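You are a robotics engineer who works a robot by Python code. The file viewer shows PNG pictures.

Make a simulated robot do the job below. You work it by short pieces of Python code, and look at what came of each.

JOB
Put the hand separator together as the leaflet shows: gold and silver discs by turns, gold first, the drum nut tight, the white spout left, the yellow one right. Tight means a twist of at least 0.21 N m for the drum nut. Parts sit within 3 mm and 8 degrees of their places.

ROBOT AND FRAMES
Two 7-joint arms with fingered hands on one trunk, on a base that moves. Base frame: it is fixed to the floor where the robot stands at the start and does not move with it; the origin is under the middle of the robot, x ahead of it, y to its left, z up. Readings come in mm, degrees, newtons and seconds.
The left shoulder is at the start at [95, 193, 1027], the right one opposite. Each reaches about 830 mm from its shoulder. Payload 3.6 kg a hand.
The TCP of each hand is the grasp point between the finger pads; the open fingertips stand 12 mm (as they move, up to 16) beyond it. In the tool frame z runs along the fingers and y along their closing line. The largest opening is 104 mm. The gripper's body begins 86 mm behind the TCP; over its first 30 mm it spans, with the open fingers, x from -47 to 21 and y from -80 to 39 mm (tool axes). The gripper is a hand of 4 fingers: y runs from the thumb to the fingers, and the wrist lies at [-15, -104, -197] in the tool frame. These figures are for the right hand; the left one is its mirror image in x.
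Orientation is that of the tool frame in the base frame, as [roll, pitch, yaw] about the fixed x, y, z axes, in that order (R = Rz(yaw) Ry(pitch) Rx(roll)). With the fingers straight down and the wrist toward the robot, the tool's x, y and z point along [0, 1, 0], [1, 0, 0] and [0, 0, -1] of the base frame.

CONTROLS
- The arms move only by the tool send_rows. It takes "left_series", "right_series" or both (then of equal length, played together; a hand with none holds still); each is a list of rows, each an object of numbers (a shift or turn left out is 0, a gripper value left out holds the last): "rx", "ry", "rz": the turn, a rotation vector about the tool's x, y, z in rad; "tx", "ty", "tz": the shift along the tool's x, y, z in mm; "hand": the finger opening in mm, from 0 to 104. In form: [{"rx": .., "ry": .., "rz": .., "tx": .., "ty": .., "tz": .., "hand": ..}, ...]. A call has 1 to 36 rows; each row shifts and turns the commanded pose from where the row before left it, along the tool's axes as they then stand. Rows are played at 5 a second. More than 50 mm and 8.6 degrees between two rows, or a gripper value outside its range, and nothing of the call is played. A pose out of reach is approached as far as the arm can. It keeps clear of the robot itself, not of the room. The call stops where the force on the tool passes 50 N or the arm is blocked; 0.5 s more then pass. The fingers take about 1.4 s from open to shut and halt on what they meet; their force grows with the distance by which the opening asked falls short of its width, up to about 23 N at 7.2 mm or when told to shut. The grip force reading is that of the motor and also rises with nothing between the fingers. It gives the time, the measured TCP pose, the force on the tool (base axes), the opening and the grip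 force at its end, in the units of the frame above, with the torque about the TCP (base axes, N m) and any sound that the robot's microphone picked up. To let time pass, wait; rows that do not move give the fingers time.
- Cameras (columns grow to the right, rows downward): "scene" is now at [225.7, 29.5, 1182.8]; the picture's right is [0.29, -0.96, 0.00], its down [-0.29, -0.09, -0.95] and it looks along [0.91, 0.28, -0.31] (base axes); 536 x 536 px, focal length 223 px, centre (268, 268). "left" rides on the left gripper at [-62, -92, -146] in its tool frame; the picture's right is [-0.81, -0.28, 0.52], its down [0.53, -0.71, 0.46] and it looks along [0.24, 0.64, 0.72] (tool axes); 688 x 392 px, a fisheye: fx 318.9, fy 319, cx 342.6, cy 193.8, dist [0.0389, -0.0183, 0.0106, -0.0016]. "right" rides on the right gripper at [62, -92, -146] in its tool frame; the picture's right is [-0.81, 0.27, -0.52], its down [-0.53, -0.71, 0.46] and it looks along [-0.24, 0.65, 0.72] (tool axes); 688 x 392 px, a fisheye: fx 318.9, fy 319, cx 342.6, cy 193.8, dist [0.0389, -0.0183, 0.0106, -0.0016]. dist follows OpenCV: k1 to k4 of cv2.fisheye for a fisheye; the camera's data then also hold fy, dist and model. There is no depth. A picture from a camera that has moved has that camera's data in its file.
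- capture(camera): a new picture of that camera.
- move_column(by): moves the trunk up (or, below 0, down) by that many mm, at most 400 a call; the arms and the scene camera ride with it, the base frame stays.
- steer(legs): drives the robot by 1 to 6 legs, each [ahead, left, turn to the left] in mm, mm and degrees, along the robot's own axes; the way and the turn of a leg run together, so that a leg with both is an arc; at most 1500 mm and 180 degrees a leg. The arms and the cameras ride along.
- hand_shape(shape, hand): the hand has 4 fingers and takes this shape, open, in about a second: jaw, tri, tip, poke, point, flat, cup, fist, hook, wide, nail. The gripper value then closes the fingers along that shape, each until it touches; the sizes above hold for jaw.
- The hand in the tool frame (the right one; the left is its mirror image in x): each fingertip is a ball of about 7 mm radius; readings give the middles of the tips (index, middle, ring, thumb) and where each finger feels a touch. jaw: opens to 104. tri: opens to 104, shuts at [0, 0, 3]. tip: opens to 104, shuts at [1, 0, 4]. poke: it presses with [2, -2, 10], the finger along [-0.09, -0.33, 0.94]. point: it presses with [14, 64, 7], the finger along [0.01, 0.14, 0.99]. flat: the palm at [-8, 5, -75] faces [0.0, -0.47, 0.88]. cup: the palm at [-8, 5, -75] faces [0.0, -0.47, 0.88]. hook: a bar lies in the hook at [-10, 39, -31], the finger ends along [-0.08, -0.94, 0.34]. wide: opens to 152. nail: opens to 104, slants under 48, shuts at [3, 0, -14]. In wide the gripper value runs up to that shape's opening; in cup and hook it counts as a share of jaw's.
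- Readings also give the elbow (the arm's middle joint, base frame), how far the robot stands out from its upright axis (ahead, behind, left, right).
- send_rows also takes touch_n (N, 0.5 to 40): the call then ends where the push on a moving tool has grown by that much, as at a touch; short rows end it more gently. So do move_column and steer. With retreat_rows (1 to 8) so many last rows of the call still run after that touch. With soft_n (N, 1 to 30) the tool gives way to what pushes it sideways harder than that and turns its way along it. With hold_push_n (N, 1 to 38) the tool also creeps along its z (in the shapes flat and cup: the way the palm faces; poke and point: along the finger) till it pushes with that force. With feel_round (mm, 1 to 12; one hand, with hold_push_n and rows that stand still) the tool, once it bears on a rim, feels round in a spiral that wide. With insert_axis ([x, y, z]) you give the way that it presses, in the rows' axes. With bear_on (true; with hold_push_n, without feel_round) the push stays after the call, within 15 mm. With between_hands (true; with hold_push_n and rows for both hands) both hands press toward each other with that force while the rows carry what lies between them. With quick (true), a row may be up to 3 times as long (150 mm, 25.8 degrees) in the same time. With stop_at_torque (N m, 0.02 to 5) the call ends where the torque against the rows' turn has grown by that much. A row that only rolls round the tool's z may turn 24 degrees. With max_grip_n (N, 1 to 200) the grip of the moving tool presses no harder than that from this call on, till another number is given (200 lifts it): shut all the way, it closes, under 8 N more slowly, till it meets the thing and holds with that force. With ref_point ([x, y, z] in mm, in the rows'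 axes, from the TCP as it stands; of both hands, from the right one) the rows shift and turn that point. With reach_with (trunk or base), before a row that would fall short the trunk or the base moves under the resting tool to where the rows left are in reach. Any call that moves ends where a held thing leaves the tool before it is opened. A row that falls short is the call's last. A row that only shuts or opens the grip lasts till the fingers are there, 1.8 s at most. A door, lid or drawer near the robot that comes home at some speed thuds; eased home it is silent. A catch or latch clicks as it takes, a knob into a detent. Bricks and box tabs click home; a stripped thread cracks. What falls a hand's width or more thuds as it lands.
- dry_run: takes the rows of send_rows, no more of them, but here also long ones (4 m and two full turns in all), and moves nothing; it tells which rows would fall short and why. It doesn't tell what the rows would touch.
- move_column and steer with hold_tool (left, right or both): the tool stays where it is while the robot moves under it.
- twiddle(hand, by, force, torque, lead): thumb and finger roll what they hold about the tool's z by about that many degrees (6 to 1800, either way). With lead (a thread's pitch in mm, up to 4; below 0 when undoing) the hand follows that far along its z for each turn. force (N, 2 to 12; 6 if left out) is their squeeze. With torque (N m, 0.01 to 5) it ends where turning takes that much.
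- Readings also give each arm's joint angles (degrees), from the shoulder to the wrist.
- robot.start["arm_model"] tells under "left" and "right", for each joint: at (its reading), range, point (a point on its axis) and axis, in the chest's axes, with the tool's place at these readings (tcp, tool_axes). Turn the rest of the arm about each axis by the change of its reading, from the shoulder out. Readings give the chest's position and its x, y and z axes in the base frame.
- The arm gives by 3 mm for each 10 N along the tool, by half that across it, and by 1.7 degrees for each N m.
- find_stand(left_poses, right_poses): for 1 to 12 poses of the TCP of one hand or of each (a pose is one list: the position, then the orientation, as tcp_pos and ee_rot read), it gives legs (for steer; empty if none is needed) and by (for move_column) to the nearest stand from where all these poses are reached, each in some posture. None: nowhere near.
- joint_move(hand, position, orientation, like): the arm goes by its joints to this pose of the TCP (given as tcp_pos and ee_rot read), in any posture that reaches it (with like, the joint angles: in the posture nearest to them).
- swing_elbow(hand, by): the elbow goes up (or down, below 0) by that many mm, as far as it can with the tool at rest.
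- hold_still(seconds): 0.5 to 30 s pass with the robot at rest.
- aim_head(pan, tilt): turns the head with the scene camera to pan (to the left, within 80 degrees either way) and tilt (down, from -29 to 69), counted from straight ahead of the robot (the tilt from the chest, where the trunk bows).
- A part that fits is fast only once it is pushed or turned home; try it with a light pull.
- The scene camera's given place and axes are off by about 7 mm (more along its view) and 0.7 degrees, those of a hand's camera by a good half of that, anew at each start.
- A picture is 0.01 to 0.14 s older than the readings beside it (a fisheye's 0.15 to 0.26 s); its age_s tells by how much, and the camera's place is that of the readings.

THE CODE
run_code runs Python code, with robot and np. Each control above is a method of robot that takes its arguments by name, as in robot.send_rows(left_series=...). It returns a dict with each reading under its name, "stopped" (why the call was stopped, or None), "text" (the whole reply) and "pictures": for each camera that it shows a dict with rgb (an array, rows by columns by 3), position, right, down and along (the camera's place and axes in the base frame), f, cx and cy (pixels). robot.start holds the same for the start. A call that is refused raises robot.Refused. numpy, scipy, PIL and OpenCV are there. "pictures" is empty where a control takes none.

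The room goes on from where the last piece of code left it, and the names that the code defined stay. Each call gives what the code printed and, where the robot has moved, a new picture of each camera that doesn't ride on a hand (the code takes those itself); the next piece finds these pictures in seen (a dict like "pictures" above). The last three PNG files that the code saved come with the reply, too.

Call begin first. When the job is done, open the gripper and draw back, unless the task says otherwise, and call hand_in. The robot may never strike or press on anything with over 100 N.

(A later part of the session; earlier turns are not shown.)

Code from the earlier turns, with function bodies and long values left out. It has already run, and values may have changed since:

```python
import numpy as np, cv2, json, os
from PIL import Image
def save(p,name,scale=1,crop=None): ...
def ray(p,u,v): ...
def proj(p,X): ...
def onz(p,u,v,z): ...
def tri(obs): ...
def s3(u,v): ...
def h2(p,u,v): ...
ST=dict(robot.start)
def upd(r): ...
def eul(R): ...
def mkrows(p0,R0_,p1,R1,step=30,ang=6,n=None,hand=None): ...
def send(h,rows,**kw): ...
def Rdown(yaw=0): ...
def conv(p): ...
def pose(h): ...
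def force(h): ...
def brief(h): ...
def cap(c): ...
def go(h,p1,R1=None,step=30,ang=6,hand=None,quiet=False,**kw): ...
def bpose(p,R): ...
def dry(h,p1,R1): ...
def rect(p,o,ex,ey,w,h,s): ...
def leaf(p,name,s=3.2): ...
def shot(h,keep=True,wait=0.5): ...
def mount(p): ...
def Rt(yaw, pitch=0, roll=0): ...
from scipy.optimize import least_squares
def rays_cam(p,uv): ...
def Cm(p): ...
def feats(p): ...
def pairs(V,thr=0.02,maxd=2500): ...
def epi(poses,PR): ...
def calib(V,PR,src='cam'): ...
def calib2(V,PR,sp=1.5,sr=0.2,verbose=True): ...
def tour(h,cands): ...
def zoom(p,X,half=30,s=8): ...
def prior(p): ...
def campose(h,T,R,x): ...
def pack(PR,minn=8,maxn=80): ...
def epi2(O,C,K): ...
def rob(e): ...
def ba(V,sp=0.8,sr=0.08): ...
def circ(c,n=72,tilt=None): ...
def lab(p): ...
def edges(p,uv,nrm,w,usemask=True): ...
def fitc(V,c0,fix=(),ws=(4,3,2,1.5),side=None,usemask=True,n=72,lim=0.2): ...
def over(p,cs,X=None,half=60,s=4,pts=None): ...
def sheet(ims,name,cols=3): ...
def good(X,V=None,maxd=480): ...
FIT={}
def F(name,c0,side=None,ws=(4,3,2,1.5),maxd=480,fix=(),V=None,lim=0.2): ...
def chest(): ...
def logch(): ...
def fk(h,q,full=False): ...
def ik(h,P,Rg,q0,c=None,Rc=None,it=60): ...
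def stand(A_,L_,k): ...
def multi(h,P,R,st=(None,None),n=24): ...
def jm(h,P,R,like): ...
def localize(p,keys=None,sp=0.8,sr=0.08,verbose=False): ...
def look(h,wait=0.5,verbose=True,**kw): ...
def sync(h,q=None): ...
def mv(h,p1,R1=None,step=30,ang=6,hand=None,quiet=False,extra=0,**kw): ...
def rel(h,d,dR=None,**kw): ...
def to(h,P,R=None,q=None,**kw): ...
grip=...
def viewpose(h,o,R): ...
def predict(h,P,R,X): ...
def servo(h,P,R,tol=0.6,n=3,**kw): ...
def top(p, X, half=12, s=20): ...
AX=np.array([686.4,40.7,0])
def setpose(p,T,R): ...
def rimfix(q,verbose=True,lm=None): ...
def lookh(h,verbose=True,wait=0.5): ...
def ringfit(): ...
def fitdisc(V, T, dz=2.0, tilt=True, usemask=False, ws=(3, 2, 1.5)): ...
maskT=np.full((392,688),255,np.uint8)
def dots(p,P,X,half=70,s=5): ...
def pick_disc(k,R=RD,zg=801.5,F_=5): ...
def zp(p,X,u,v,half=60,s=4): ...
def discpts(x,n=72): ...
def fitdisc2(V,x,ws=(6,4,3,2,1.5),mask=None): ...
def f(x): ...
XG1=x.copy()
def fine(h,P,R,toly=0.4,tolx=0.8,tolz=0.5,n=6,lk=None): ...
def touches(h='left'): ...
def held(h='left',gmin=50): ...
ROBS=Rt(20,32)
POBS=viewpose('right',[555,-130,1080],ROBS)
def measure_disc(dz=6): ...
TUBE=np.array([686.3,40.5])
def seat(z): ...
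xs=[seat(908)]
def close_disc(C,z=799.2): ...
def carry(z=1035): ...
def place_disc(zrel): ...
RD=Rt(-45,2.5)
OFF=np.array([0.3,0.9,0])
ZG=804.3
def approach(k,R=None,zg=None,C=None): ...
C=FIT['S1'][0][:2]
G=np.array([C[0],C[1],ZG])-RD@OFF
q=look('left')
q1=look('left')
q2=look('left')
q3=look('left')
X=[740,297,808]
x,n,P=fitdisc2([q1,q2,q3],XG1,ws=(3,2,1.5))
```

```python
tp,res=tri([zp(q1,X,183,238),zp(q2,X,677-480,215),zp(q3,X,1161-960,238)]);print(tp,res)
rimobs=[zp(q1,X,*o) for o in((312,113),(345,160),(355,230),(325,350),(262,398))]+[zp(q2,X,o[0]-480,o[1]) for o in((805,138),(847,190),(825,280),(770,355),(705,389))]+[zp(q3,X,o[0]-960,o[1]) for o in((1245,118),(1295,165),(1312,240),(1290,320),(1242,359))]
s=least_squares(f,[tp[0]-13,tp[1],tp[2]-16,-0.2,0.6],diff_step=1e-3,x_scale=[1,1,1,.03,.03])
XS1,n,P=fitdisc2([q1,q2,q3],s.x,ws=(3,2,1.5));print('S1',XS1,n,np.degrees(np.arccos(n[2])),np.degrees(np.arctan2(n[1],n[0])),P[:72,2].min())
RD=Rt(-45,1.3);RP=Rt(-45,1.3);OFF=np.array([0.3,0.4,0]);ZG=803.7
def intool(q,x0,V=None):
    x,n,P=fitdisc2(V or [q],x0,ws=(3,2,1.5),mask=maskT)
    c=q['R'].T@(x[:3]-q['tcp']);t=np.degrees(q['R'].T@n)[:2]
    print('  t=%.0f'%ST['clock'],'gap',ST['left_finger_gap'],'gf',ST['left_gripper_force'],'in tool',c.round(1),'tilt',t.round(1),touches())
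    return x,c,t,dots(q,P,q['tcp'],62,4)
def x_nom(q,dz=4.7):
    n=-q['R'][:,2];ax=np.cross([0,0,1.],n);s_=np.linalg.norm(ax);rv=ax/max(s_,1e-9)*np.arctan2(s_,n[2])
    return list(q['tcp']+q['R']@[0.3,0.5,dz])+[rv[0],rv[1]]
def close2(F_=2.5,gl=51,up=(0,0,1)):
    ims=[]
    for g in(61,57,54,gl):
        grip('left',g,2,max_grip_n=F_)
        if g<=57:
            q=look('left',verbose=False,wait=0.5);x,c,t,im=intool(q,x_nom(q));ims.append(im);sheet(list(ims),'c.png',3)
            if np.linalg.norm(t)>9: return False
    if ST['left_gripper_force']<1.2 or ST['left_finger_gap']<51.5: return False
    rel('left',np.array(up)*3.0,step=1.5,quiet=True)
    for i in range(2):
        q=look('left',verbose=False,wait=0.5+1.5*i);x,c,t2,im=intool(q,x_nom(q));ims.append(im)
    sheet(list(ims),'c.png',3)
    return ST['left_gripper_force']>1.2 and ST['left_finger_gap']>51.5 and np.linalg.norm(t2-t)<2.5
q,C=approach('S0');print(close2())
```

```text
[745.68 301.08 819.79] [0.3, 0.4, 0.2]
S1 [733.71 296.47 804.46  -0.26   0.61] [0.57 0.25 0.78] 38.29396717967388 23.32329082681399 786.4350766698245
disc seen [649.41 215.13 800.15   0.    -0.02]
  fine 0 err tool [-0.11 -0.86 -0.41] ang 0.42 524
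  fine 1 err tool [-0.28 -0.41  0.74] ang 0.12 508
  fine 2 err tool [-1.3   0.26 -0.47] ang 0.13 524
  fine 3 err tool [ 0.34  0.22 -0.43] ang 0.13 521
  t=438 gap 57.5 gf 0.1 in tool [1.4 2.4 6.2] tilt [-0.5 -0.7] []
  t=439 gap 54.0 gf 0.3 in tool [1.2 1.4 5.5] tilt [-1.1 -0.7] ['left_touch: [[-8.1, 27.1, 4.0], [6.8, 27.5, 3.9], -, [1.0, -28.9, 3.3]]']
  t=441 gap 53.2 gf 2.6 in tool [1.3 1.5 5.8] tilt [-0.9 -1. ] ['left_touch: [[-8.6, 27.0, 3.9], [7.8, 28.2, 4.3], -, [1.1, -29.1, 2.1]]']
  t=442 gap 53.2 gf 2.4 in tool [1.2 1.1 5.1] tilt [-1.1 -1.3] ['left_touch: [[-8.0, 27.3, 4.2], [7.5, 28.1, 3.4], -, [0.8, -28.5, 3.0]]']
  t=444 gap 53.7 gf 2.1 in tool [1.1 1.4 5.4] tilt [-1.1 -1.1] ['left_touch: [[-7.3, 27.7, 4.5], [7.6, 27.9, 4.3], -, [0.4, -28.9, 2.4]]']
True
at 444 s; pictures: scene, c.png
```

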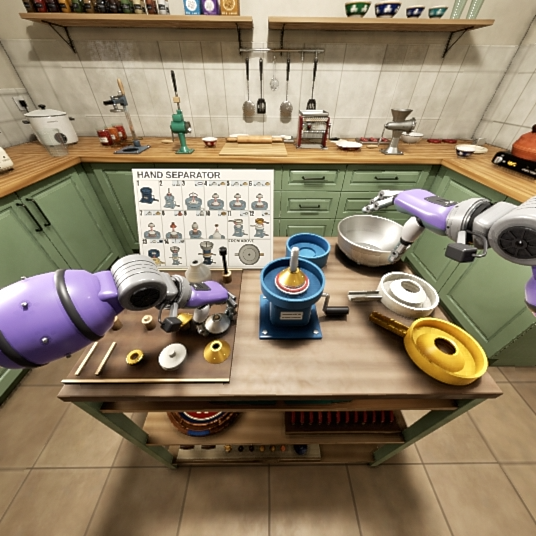

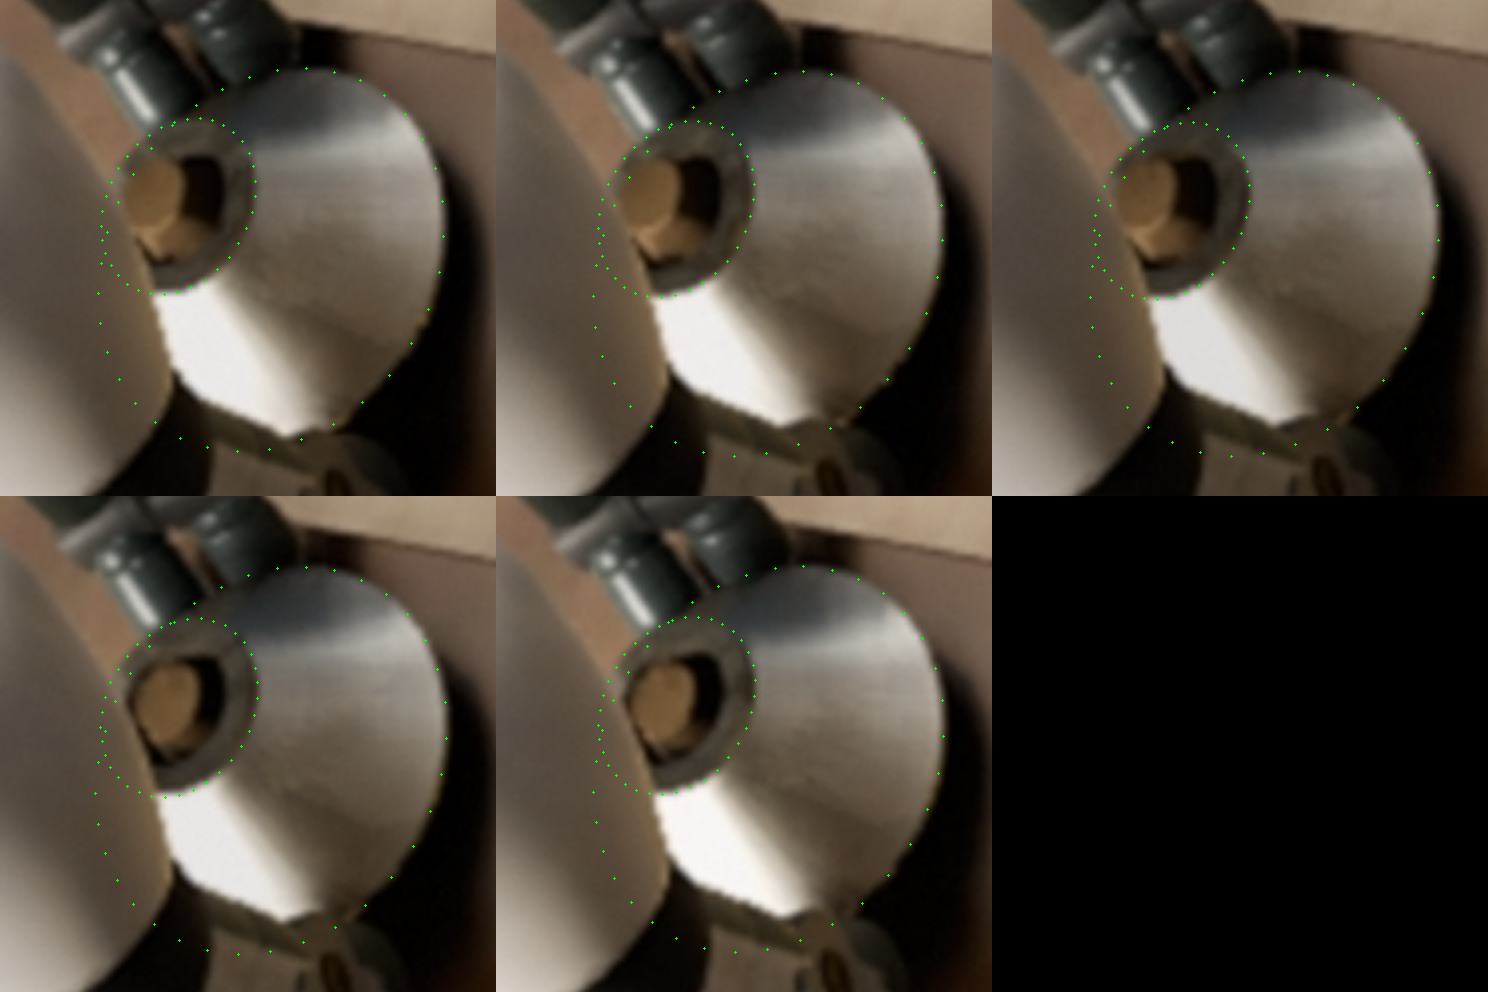

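```python
def held(h='left',gmin=51): return ST[h+'_finger_gap']>gmin and ST[h+'_gripper_force']>1.0
def liftoff():
    rel('left',[0,0,10],step=2,quiet=True);assert held()
    q=look('left',verbose=False);intool(q,x_nom(q))
    rel('left',[0,0,30],step=5,quiet=True);assert held()
liftoff();carry();place_disc(xs[-1][2]+3.5+7)
```

```text
t=446 gap 52.9 gf 2.3 in tool [1.5 1.  4.1] tilt [-1.6  0.2] ['left_touch: [[-6.8, 27.0, 3.8], [8.4, 28.3, 3.9], -, [1.3, -29.5, 2.6]]']
rimfix [-0.01 -0.73  0.2 ] -> [ 683.14   41.73 1011.12] vs prior [0.22 0.04 0.18] 129 med 0.23
disc [ 685.3    42.34 1005.78] hole [ 683.75   43.28 1024.69] in tool [1.96 0.93 5.37] tilt [-4.7  2.8]
rimfix [-0.09  0.17 -0.07] -> [685.55  39.67 992.8 ] vs prior [-1.02 -0.31  0.66] 110 med 0.24
disc [687.3   39.69 988.26] hole [ 686.86   39.69 1007.25] in tool [1.25 1.09 4.58] tilt [-1.3  0. ]
L t=456 p [686.2  39.6 965.5] z [ 0.02 -0.02 -1.  ] yaw -45.1 F [ 0.  -0.3  0.7] T [-0.   -0.01 -0.02] gap 52.7 gf 2.7 stop: None
    ["left joints allow a turn about the tool's z of: [100.0, -140.0]", 'left_touch: [[-7.8, 26.6, 3.7], [8.9, 26.8, 4.0], -, [0.1, -29.0, 2.0]]']
L t=459 p [685.2  40.9 928.3] z [ 0.02 -0.02 -1.  ] yaw -45.1 F [-0.9  0.7  1.6] T [-0.04 -0.03  0.01] gap 50.4 gf 0.6 stop: None
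    ["left joints allow a turn about the tool's z of: [100.0, -140.0]", 'left_touch: [[-8.0, 27.9, 7.1], [7.9, 26.6, 3.9], -, [0.6, -29.2, -0.1]]']
seated [686.32  40.44 921.66] tilt [-0.   0.6]
at 465 s; pictures: scene, a.png, b.png
```

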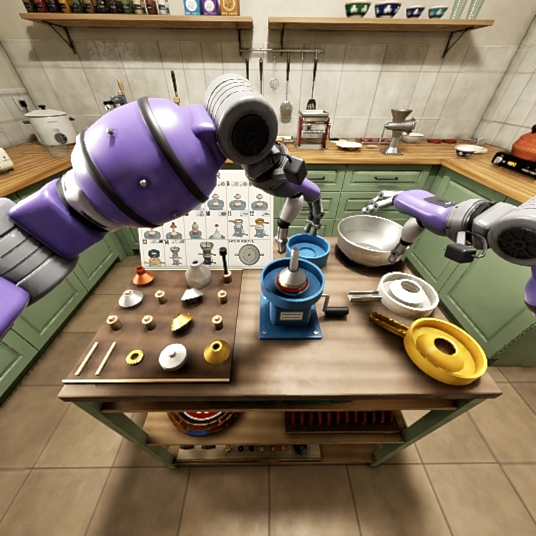

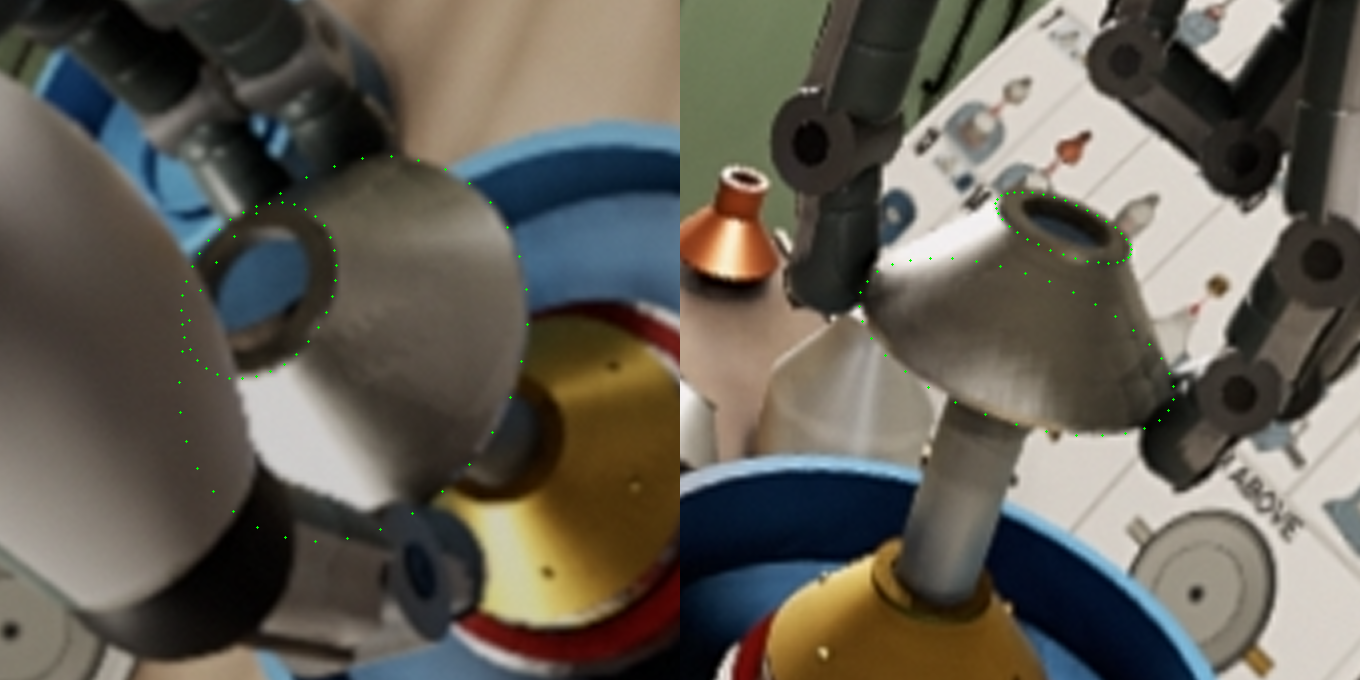

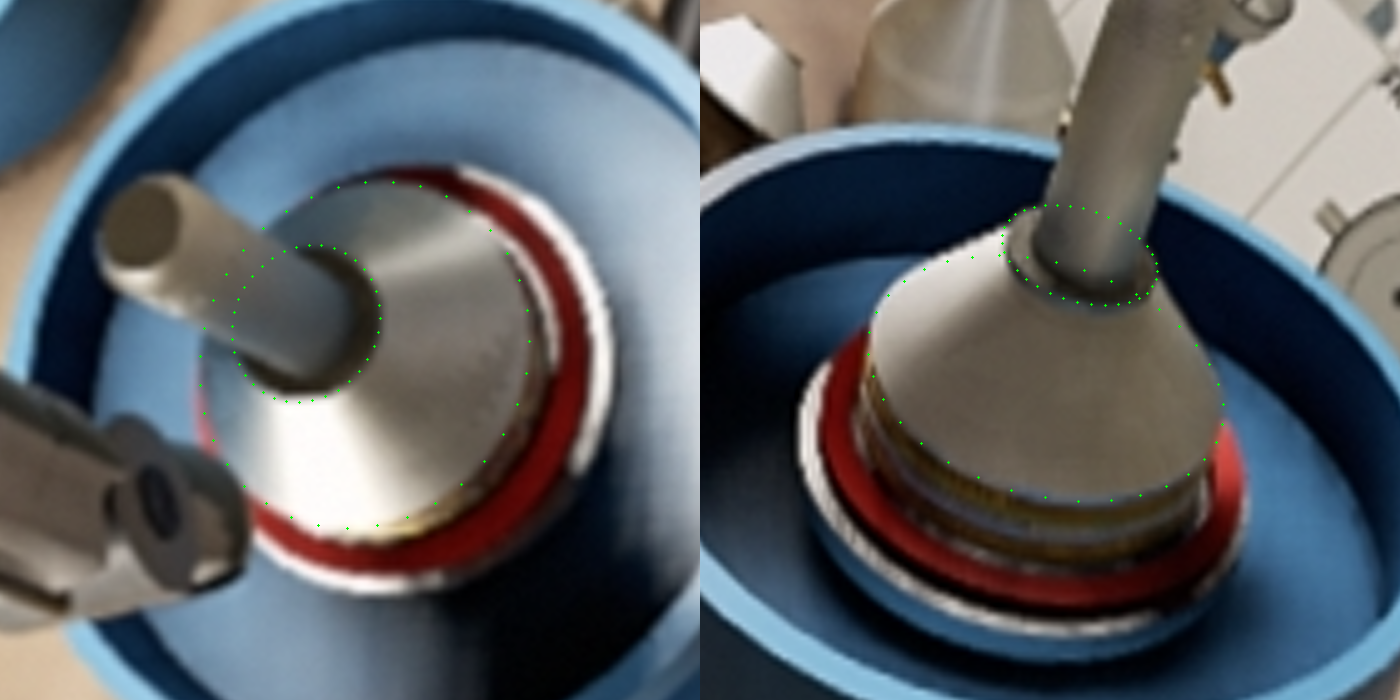

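```python
to('left',[690,190,1030],Rt(-35),quiet=True);to('left',[590,215,900],Rt(-30),quiet=True)
upd(robot.hand_shape(shape='nail',hand='left'))
for g in(70,64,58,52,46):
    grip('left',g,2);print(g,ST['left_finger_gap'],ST['left_fingertips'])
grip('left',66,2)
q=look('left');x,n,P=fitdisc2([q],[584.6,206.6,787.9,0,0],ws=(3,2,1.5),mask=maskT);print(x)
save(q,'a.png',2);print(ST['left_joint angles'])
```

```text
70 70.4 [[0.1, 42.1, 3.0], [9.1, -4.1, -46.9], [25.5, -7.4, -54.7], [1.5, -43.2, 1.3]]
64 64.1 [[0.1, 39.2, -2.5], [9.1, -4.1, -46.9], [25.5, -7.4, -54.7], [0.6, -41.0, -2.4]]
58 60.0 [[0.0, 34.5, -5.5], [9.4, -4.4, -49.5], [25.0, -6.7, -57.8], [-0.3, -35.2, -5.3]]
52 55.1 [[0.0, 31.5, -8.4], [8.1, -3.3, -51.9], [24.0, -6.5, -59.0], [-0.2, -33.9, -8.4]]
46 45.8 [[-1.3, 29.6, -13.4], [9.4, -3.6, -46.9], [25.2, -6.2, -55.5], [-0.3, -31.0, -14.2]]
loc [591.37 214.06 901.37] z [ 0.01 -0.   -1.  ] corr [-0.08 -0.17  0.34  0.04 -0.02 -0.03] n 1085 med 0.11 sd [0.15 0.12 0.09]
[584.32 207.27 787.99   0.01  -0.  ]
[95.9, 57.9, -65.4, 132.5, 56.7, -72.8, 43.0]
at 478 s; pictures: scene, a.png
```

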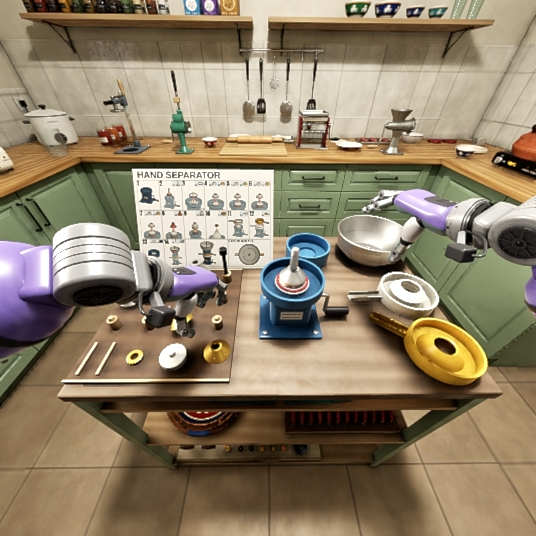

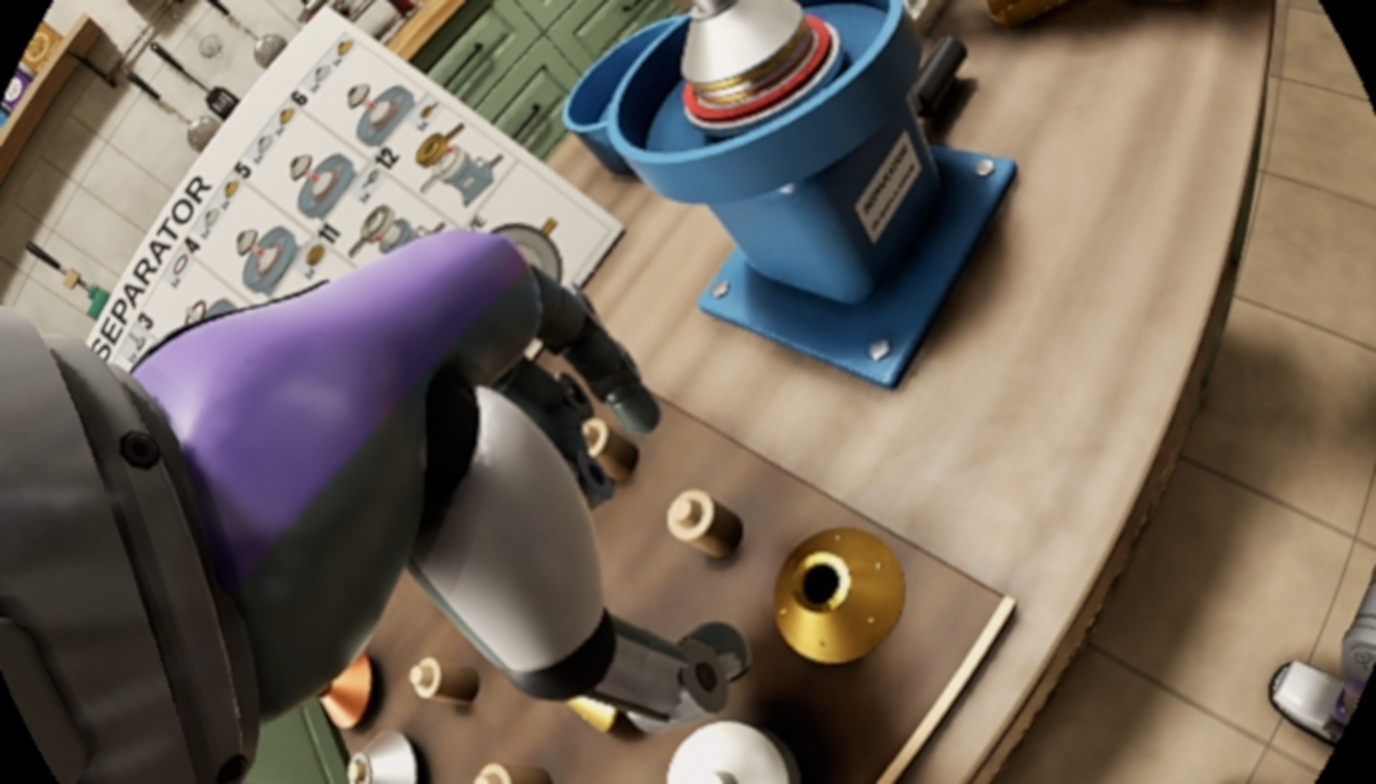

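```python
to('left',[640,215,1090],Rt(0),quiet=True)
Rr=Rt(55,45);Pr=viewpose('right',[615,20,1115],Rr);print(Pr,predict('right',Pr,Rr,[[640,215,1090],[590,215,1090],[690,215,1090]]));d=dry('right',Pr,Rr);print(d[0])
assert d[0].startswith('every')
rel('right',[0,0,70],quiet=True);to('right',Pr,Rr)
ims=[];pr=look('right');ql=look('left')
def profile(pr,ql,tips,y0=-65,z0=-55,w=130,h=75,s=6):
    T,R=ql['tcp'],ql['R']
    im=rect(pr,T+R@np.array([0,y0,z0*1.]),R[:,1],R[:,2],w,h,s).copy()
    for y in range(-60,61,10): cv2.line(im,(int((y-y0)*s),int(h*s)-12),(int((y-y0)*s),int(h*s)),(255,255,0),1)
    for y in(-29,29): cv2.line(im,(int((y-y0)*s),0),(int((y-y0)*s),int(h*s)),(0,255,255),1)
    for z in range(-50,20,10): cv2.line(im,(0,int((z-z0)*s)),(14,int((z-z0)*s)),(255,255,0),1);cv2.putText(im,str(z),(16,int((z-z0)*s)+4),0,0.45,(255,255,255),1)
    for t in(tips[0],tips[3]): cv2.circle(im,(int((t[1]-y0)*s),int((t[2]-z0)*s)),7*s,(255,0,0),1)
    return im
for g in(64,60,56,52,48,40):
    grip('left',g,2);upd(robot.hold_still(seconds=0.5));print(g,ST['left_finger_gap'],ST['left_gripper_force'],ST['left_fingertips'],touches())
    p=dict(pr);p['rgb']=robot.capture(camera='right')['pictures']['right']['rgb'];ims.append(profile(p,ql,ST['left_fingertips']))
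sheet(ims,'a.png',2)
```

```text
[ 764.29  122.21 1080.25] [[131.8   87.36]
 [ 57.49  44.66]
 [200.11 126.07]]
every row is in reach
R t=483 p [ 760.2  123.8 1082.4] z [ 0.4   0.58 -0.71] yaw 55.2 F [-0.4 -1.  -0.1] T [ 0.01 -0.    0.02] gap 103.8 gf 0.1 stop: None
    ["right joints allow a turn about the tool's z of: [110.0, -150.0]"]
loc [ 760.6   124.07 1082.74] z [ 0.41  0.58 -0.7 ] corr [-0.56  1.08  0.28 -0.08 -0.14 -0.21] n 1257 med 0.14 sd [0.16 0.13 0.04]
loc [ 642.71  217.77 1090.62] z [-0.  0. -1.] corr [-0.2   0.13 -0.15 -0.07  0.06  0.09] n 1588 med 0.13 sd [0.09 0.06 0.08]
64 64.4 0.1 [[-0.7, 39.0, -2.3], [9.4, -3.6, -46.9], [25.2, -6.2, -55.5], [-0.2, -39.6, -2.6]] []
60 60.1 0.0 [[0.1, 37.0, -5.2], [9.4, -3.6, -46.9], [25.2, -6.2, -55.5], [-0.8, -37.0, -5.7]] []
56 55.9 0.0 [[-0.4, 34.7, -8.2], [9.4, -3.6, -46.9], [24.9, -7.4, -56.4], [0.0, -36.0, -9.3]] []
52 52.9 0.1 [[-0.4, 33.3, -10.9], [9.7, -4.1, -47.0], [25.5, -6.7, -56.1], [0.2, -34.2, -12.3]] []
48 47.9 0.0 [[-1.2, 30.7, -14.6], [8.8, -3.0, -46.9], [25.2, -6.5, -55.6], [-0.1, -32.0, -13.9]] []
40 41.3 0.1 [[-1.6, 27.3, -14.0], [8.5, -3.3, -47.2], [25.2, -6.5, -55.6], [-1.6, -28.1, -14.7]] []
at 492 s; pictures: scene, a.png
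```

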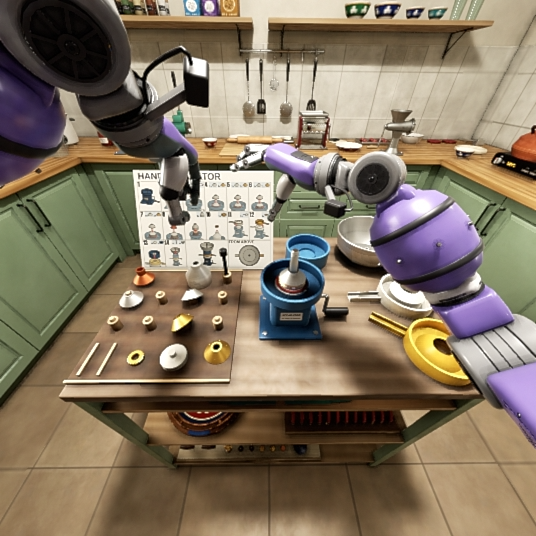

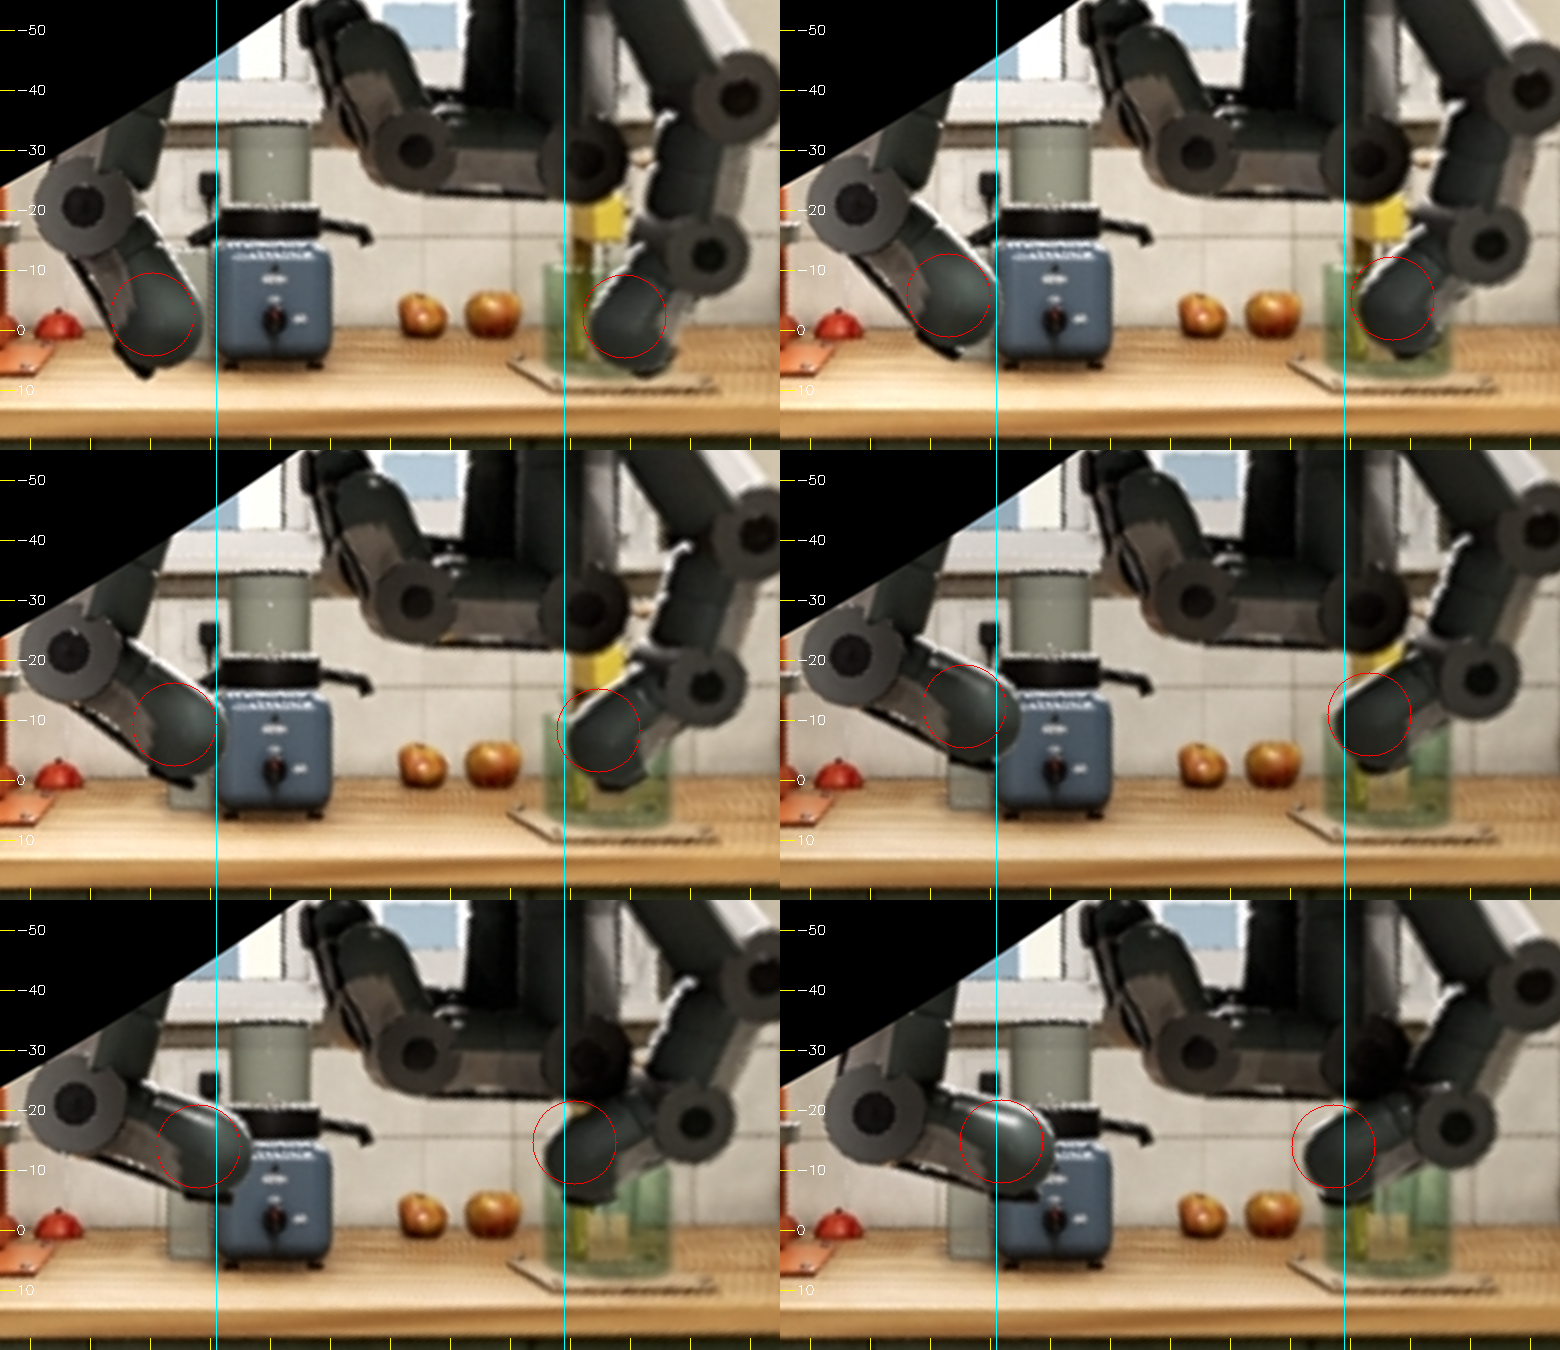

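```python
to('right',POBS+[0,0,70],ROBS,quiet=True)
upd(robot.hand_shape(shape='tri',hand='left'))
Rr=Rt(15,50);Pr=viewpose('right',[595,-75,975],Rr);print(Pr,predict('right',Pr,Rr,[[686,41,943]]));d=dry('right',Pr,Rr);print(d)
assert d[0].startswith('every')
to('right',Pr,Rr,step=15,touch_n=5)
pr=lookh('right')
dv=np.array([686.4,40.6,0])-pr['position']*[1,1,0];dv/=np.linalg.norm(dv);ex=np.array([dv[1],-dv[0],0])
im=rect(pr,np.array([686.4,40.6,955])-40*ex,ex,[0,0,-1],80,55,16).copy()
for z in range(905,956,5): cv2.line(im,(0,(955-z)*16),(25,(955-z)*16),(255,255,0),1);cv2.putText(im,str(z),(28,(955-z)*16+4),0,0.5,(255,255,255),1)
Image.fromarray(im).save('a.png')
```

```text
[777.37 -92.05 955.15] [[ 55.09 110.79]]
['every row is in reach', 'right fingertips at the last pose, as now bent (base frame): [[801.0, 158.0, 996.0], [812.0, 144.0, 996.0], [818.0, 128.0, 1000.0], [740.0, 113.0, 907.0]]']
R t=502 p [774.7 -92.6 955.3] z [ 0.74  0.2  -0.64] yaw 14.9 F [-0.1 -0.3  0.1] T [0.04 0.03 0.01] gap 103.8 gf 0.0 stop: None
    ["right joints allow a turn about the tool's z of: [160.0, -30.0]"]
rimfix [ 0.27  0.13 -0.18] -> [774.63 -91.59 954.73] vs prior [-0.04  0.41  0.38] 107 med 0.20
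at 502 s; pictures: scene, a.png
```

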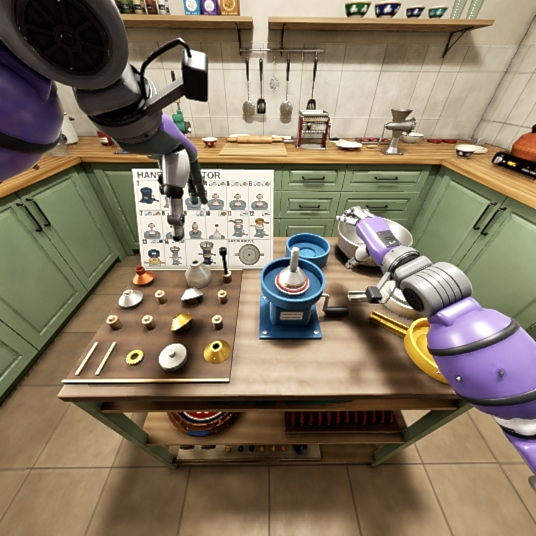

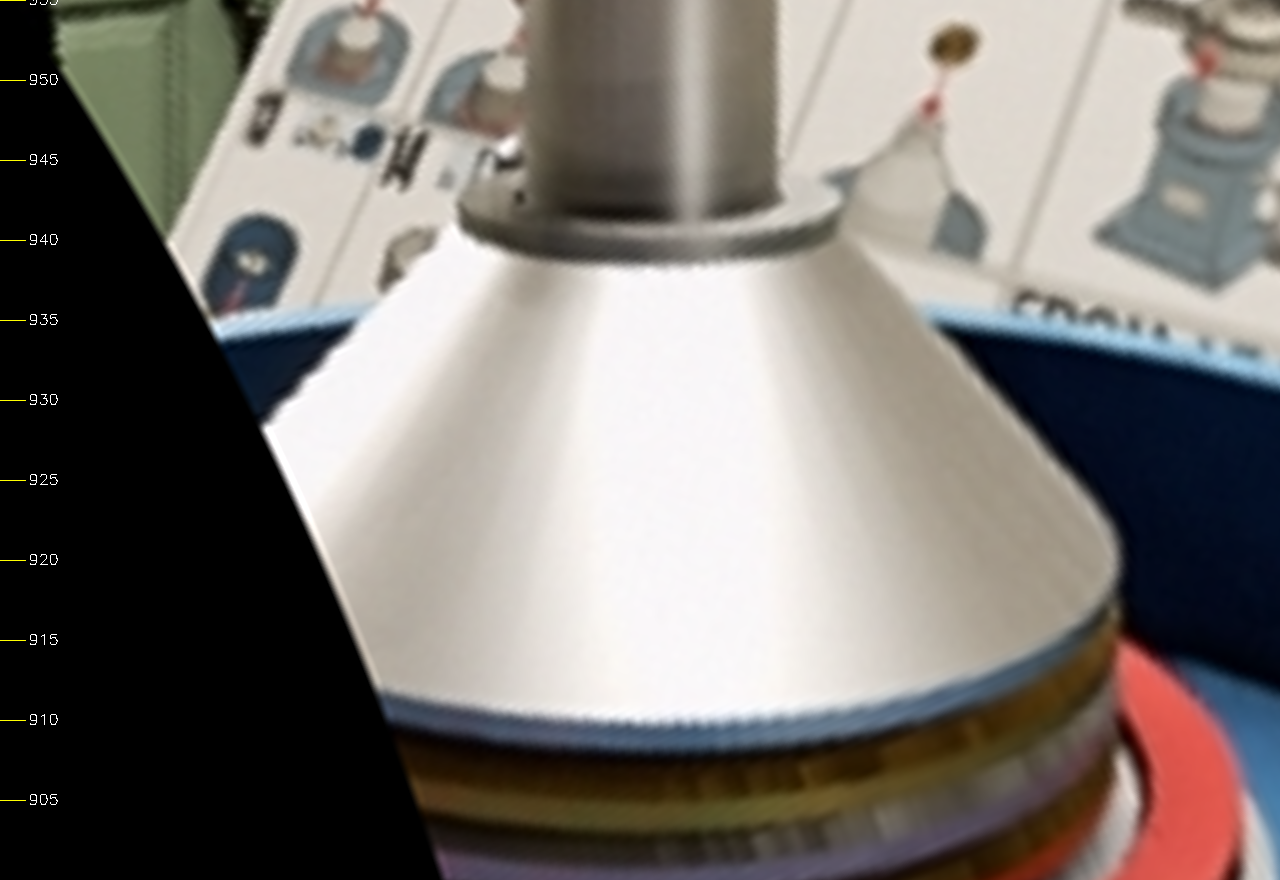

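```python
to('right',POBS,ROBS,step=15,quiet=True)
RN=Rt(-45)
C=np.array([584.3,207.2])
to('left',[C[0],C[1],900],RN,quiet=True)
upd(robot.hand_shape(shape='nail',hand='left'));grip('left',20,2);print(ST['left_finger_gap'],ST['left_fingertips']);grip('left',36,2)
NOFF=np.array([-2.6,-0.5,0])
G=np.array([C[0],C[1],798.5])-RN@NOFF
to('left',G+[0,0,30],RN,step=20,quiet=True);q=look('left')
x,n,P=fitdisc2([q],[C[0],C[1],787.9,0,0],ws=(3,2,1.5),mask=maskT);print(x)
to('left',G,RN,q=q,step=4,touch_n=2);q=fine('left',G,RN,toly=0.8,tolx=0.8,tolz=1.0)
ims=[zoom(q,q['tcp'],62,4)]
grip('left',0,1,max_grip_n=3);q=look('left');brief('left');print(ST['left_fingertips']);ims.append(zoom(q,q['tcp'],62,4))
for i in range(3):
    rel('left',[0,0,3],step=1,extra=2);q=look('left');ims.append(zoom(q,q['tcp'],62,4))
    if ST['left_finger_gap']<10: break
sheet(ims,'a.png',3)
```

```text
20.1 [[-3.8, 17.5, -13.4], [8.7, -3.7, -46.7], [25.1, -6.9, -55.8], [-1.8, -18.7, -14.5]]
loc [586.85 206.93 827.39] z [ 0. -0. -1.] corr [ 0.44 -0.22  0.75 -0.02 -0.02 -0.03] n 611 med 0.12 sd [0.21 0.14 0.14]
[583.48 207.74 789.13  -0.01  -0.02]
L t=516 p [587.8 207.  797.6] z [ 0.  0. -1.] yaw -45.1 F [-0.4 -0.2 -0.5] T [ 0.03  0.03 -0.02] gap 36.5 gf 0.0 stop: None
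    ["left joints allow a turn about the tool's z of: [200.0, -130.0]"]
  fine 0 err tool [ 0.12 -0.53 -0.25] ang 0.14 587
loc [586.68 208.1  799.64] z [ 0.  0. -1.] corr [ 0.05  0.72  0.14 -0.02 -0.02  0.05] n 558 med 0.13 sd [0.29 0.14 0.14]
L t=518 p [585.5 207.8 798.8] z [ 0.  0. -1.] yaw -45.1 F [-0.5 -0.   2.5] T [0.01 0.01 0.  ] gap 22.4 gf 3.0 stop: None
    ['left_mean force: [-0.66, 0.47, 2.9]', 'left_touch: [[-3.3, 13.4, -6.8], -, -, [-2.0, -14.6, -8.6]]']
[[-3.1, 16.6, -12.8], [9.1, -3.6, -52.7], [25.0, -5.4, -60.4], [-0.5, -20.3, -15.4]]
L t=519 p [584.5 207.4 801.2] z [ 0.  0. -1.] yaw -45.1 F [-0.   1.3  2.1] T [-0.03 -0.    0.02] gap 19.8 gf 3.1 stop: None
    ["left joints allow a turn about the tool's z of: [200.0, -130.0]", 'left_mean force: [-0.49, 0.06, 1.81]', 'left_touch: [[-2.3, 10.1, -8.1], -, -, [-0.8, -13.3, -7.5]]']
loc [586.12 207.92 801.32] z [ 0.  0. -1.] corr [ 0.65  0.67  0.07 -0.08 -0.01  0.07] n 573 med 0.13 sd [0.33 0.16 0.15]
L t=521 p [586.1 207.  804. ] z [ 0.    0.01 -1.  ] yaw -45.1 F [ 0.4 -0.2  0. ] T [ 0.01 -0.01  0.01] gap 18.7 gf 2.6 stop: None
    ["left joints allow a turn about the tool's z of: [200.0, -130.0]", 'left_mean force: [-0.49, -0.19, 0.01]', 'left_touch: [[-0.8, 9.5, -8.5], -, -, [-0.9, -13.7, -7.6]]']
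loc [587.05 208.03 803.61] z [ 0.  0. -1.] corr [ 0.01  0.36 -0.   -0.03  0.02  0.03] n 599 med 0.14 sd [0.32 0.16 0.15]
L t=523 p [587.7 208.7 807.3] z [ 0.  0. -1.] yaw -45.1 F [ 0.5 -0.5 -0.5] T [ 0.01 -0.02  0.03] gap 18.7 gf 3.2 stop: None
    ["left joints allow a turn about the tool's z of: [200.0, -130.0]", 'left_mean force: [-0.15, 0.22, 0.04]', 'left_touch: [[-1.4, 10.1, -8.0], -, -, [-1.1, -12.8, -8.0]]']
loc [586.88 208.88 806.48] z [ 0.  0. -1.] corr [-0.67  0.82 -0.82 -0.08  0.03  0.02] n 593 med 0.13 sd [0.28 0.15 0.14]
at 523 s; pictures: scene, a.png
```

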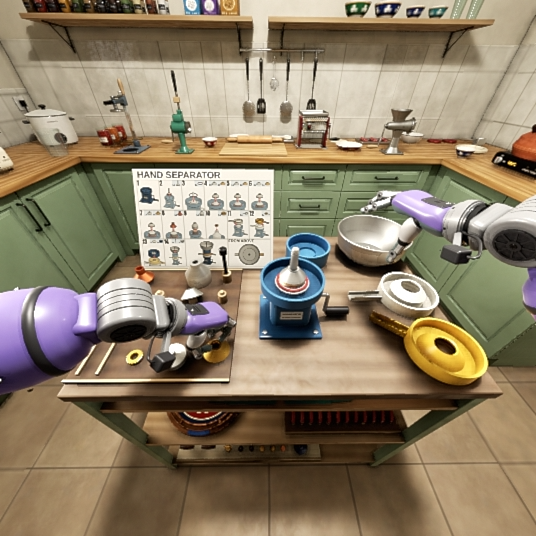

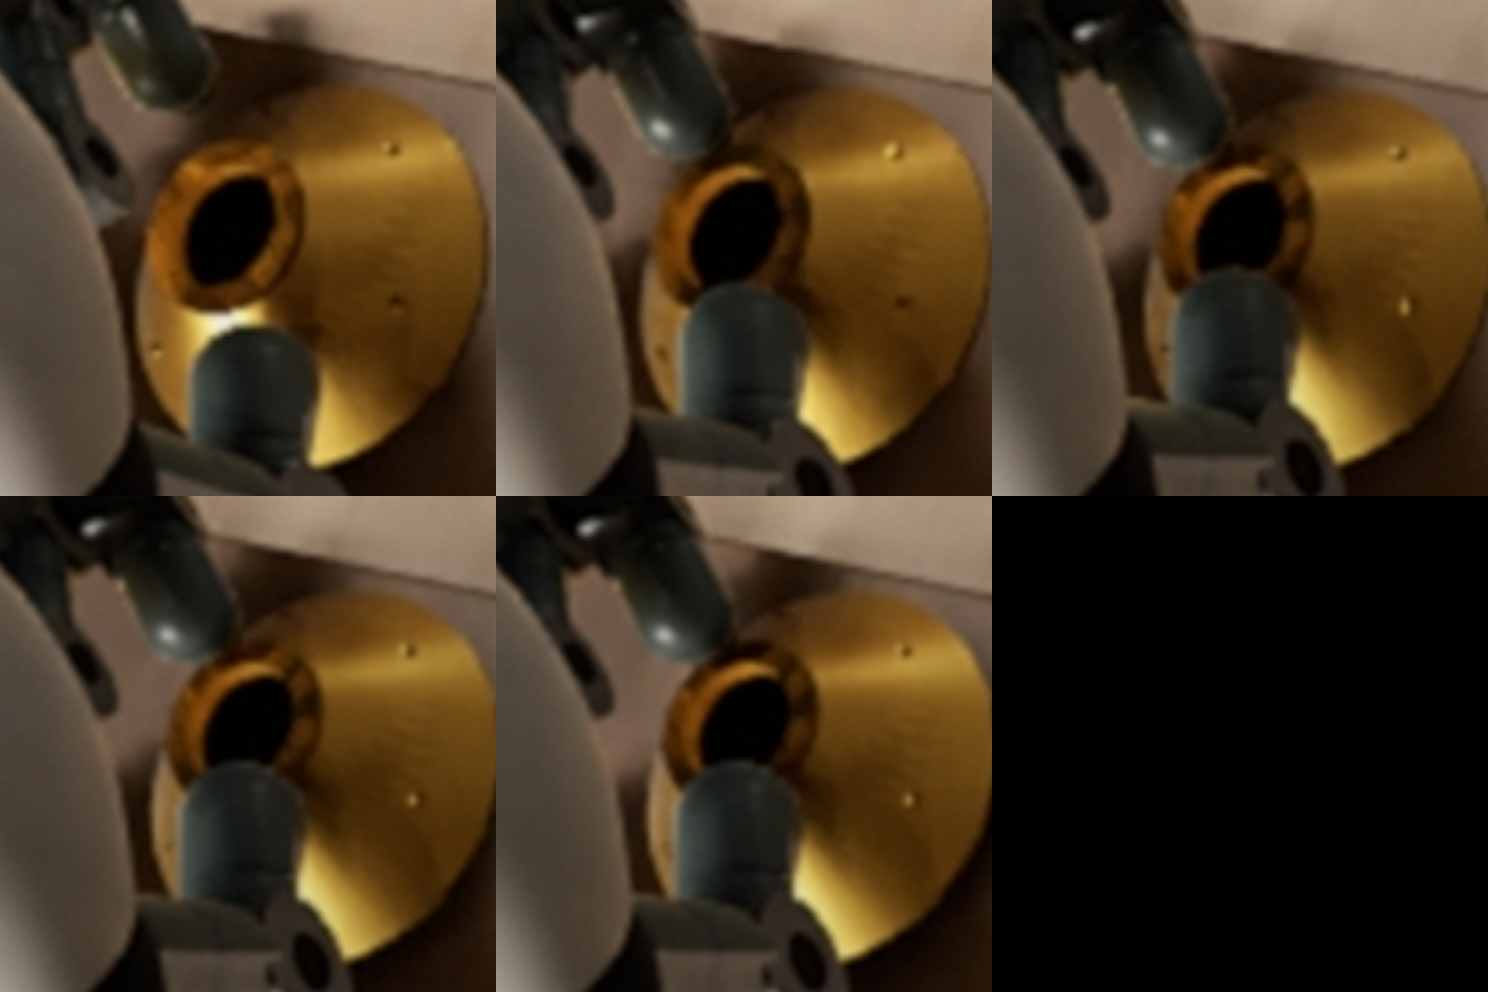

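```python
maskN=np.full((392,688),255,np.uint8);cv2.fillPoly(maskN,[np.array([[0,145],[225,108],[265,112],[300,150],[345,190],[342,232],[305,232],[314,300],[328,256],[360,256],[368,320],[385,391],[0,391]])],0)
def intoolN(q,V=None,x0=None):
    if x0 is None:
        x0=x_nom(q);x0[:3]=q['tcp']+q['R']@[-1.2,-1.6,13.0]
    x,n,P=fitdisc2(V or [q],x0,ws=(4,3,2,1.5),mask=maskN)
    c=q['R'].T@(x[:3]-q['tcp']);t=np.degrees(q['R'].T@n)[:2]
    print('  t=%.0f'%ST['clock'],'gap',ST['left_finger_gap'],'gf',ST['left_gripper_force'],'in tool',c.round(1),'tilt',t.round(1),touches())
    return x,n,P
ims=[]
for w in(0.5,3):
    q=look('left',wait=w);x,n,P=intoolN(q);ims.append(dots(q,P,x[:3],62,5))
sheet(ims,'a.png',2)
```

```text
loc [586.85 208.67 806.61] z [ 0.  0. -1.] corr [-0.69  0.67 -0.64 -0.04  0.07  0.05] n 598 med 0.13 sd [0.28 0.15 0.14]
  t=524 gap 18.7 gf 3.1 in tool [-2.1 -0.2 15.6] tilt [-1.5 -0.5] ['left_touch: [[-1.0, 10.6, -8.1], -, -, [-1.1, -13.4, -7.7]]']
loc [586.94 208.71 806.54] z [ 0.  0. -1.] corr [-0.6   0.71 -0.71 -0.03  0.06  0.05] n 600 med 0.13 sd [0.28 0.15 0.13]
  t=527 gap 18.7 gf 2.5 in tool [-2.  -0.2 15.6] tilt [-1.7 -0.5] ['left_touch: [[-1.1, 10.7, -8.4], -, -, [-1.6, -12.8, -7.7]]']
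at 527 s; pictures: scene, a.png
```

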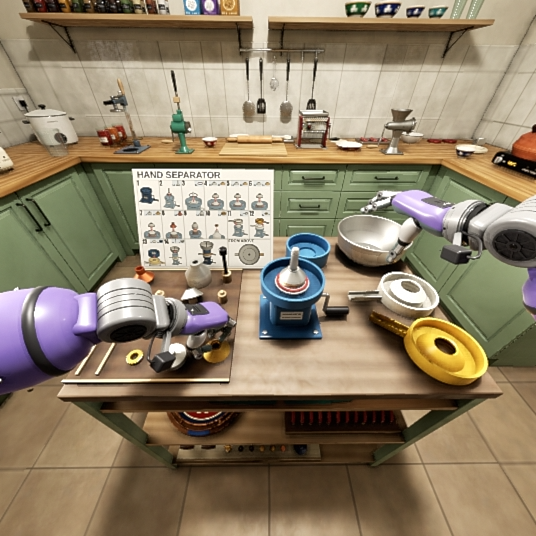

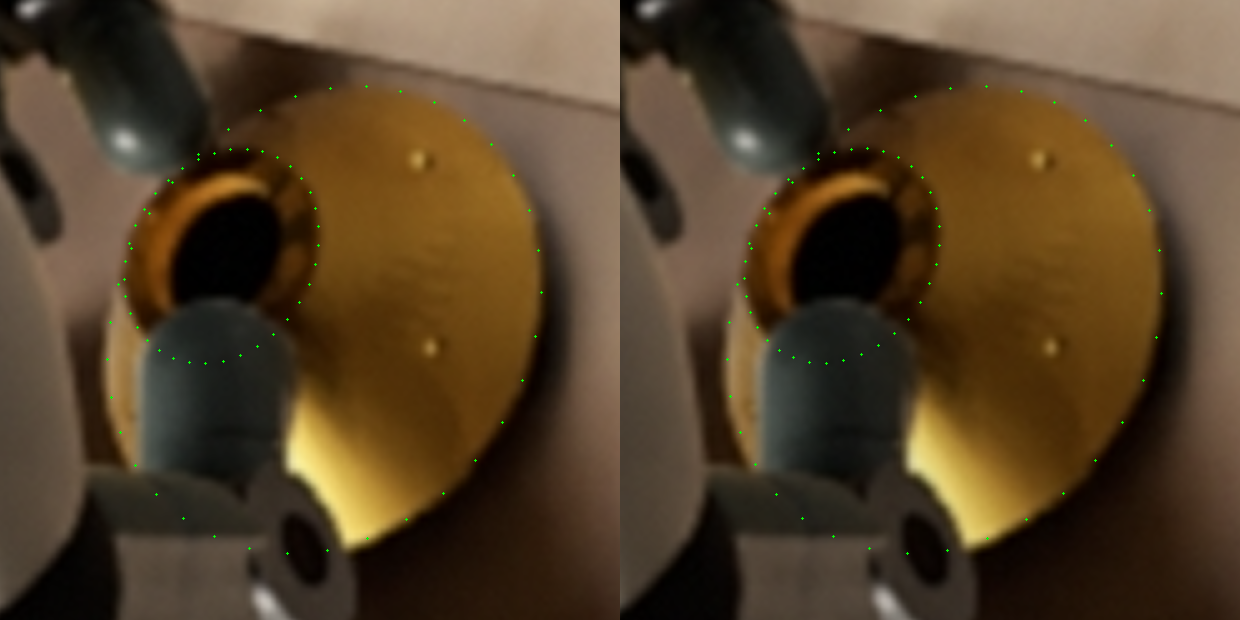

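```python
def heldN(): return 15<ST['left_finger_gap']<22 and ST['left_gripper_force']>1.0
def carryN(R1=RN,z=1045):
    p,R=pose('left')
    a=np.array([p[0],p[1],960]);b=np.array([690,190,z]);c=AX+[0,0,z]-R1@[-1.5,-1,0]
    rows=mkrows(p,R,p+[0,0,30],R,6)+mkrows(p+[0,0,30],R,a,R,18)+mkrows(a,R,b,R1,20,4)+mkrows(b,R1,c,R1,20)+mkrows(c,R1,c*[1,1,0]+[0,0,1020],R1,10)
    send('left',rows);assert heldN() and not ST['stopped'],ST['text']
def measN():
    q=lookh('left',verbose=False);pr=lookh('right',wait=0,verbose=False)
    x,n,P=intoolN(q,[q,pr]);print('  tcp',q['tcp'],'disc',x[:3],'hole',x[:3]+19*n,'tilt',np.degrees(n[:2]).round(1))
    sheet([dots(p,P,x[:3]+[0,0,5],85,4) for p in(q,pr)],'a.png',2);return q,pr,x,n
def alignN():
    q,pr,x,n=measN();e=TUBE-(x[:3]+19*n)[:2]
    assert np.linalg.norm(e)<8 and n[2]>0.985
    rel('left',[e[0],e[1],986-x[2]],step=5,touch_n=1.5,quiet=True)
    for i in range(4):
        q,pr,x,n=measN();e=TUBE-(x[:3]+19*n)[:2]
        if np.linalg.norm(e)<0.9: break
        rel('left',[e[0]*.8,e[1]*.8,-0.7],step=4,quiet=True)
    return q,x
carryN();q,x=alignN()
```

```text
t=534 gap 18.7 gf 3.1 in tool [-2.6 -1.3 14.5] tilt [-0.5  1.6] ['left_touch: [[-0.7, 10.8, -8.3], -, -, [-0.9, -12.6, -7.6]]']
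  tcp [ 687.03   39.43 1018.48] disc [ 684.25   38.6  1003.96] hole [ 684.54   38.04 1022.95] tilt [ 0.9 -1.7]
  t=535 gap 18.7 gf 2.9 in tool [-2.4 -1.2 14.3] tilt [-1.7  0. ] ['left_touch: [[-1.4, 9.6, -7.7], -, -, [-1.0, -12.1, -7.6]]']
  tcp [ 689.52   41.57 1000.58] disc [686.97  40.71 986.29] hole [ 686.57   40.26 1005.28] tilt [-1.2 -1.4]
at 535 s; pictures: scene, a.png
```

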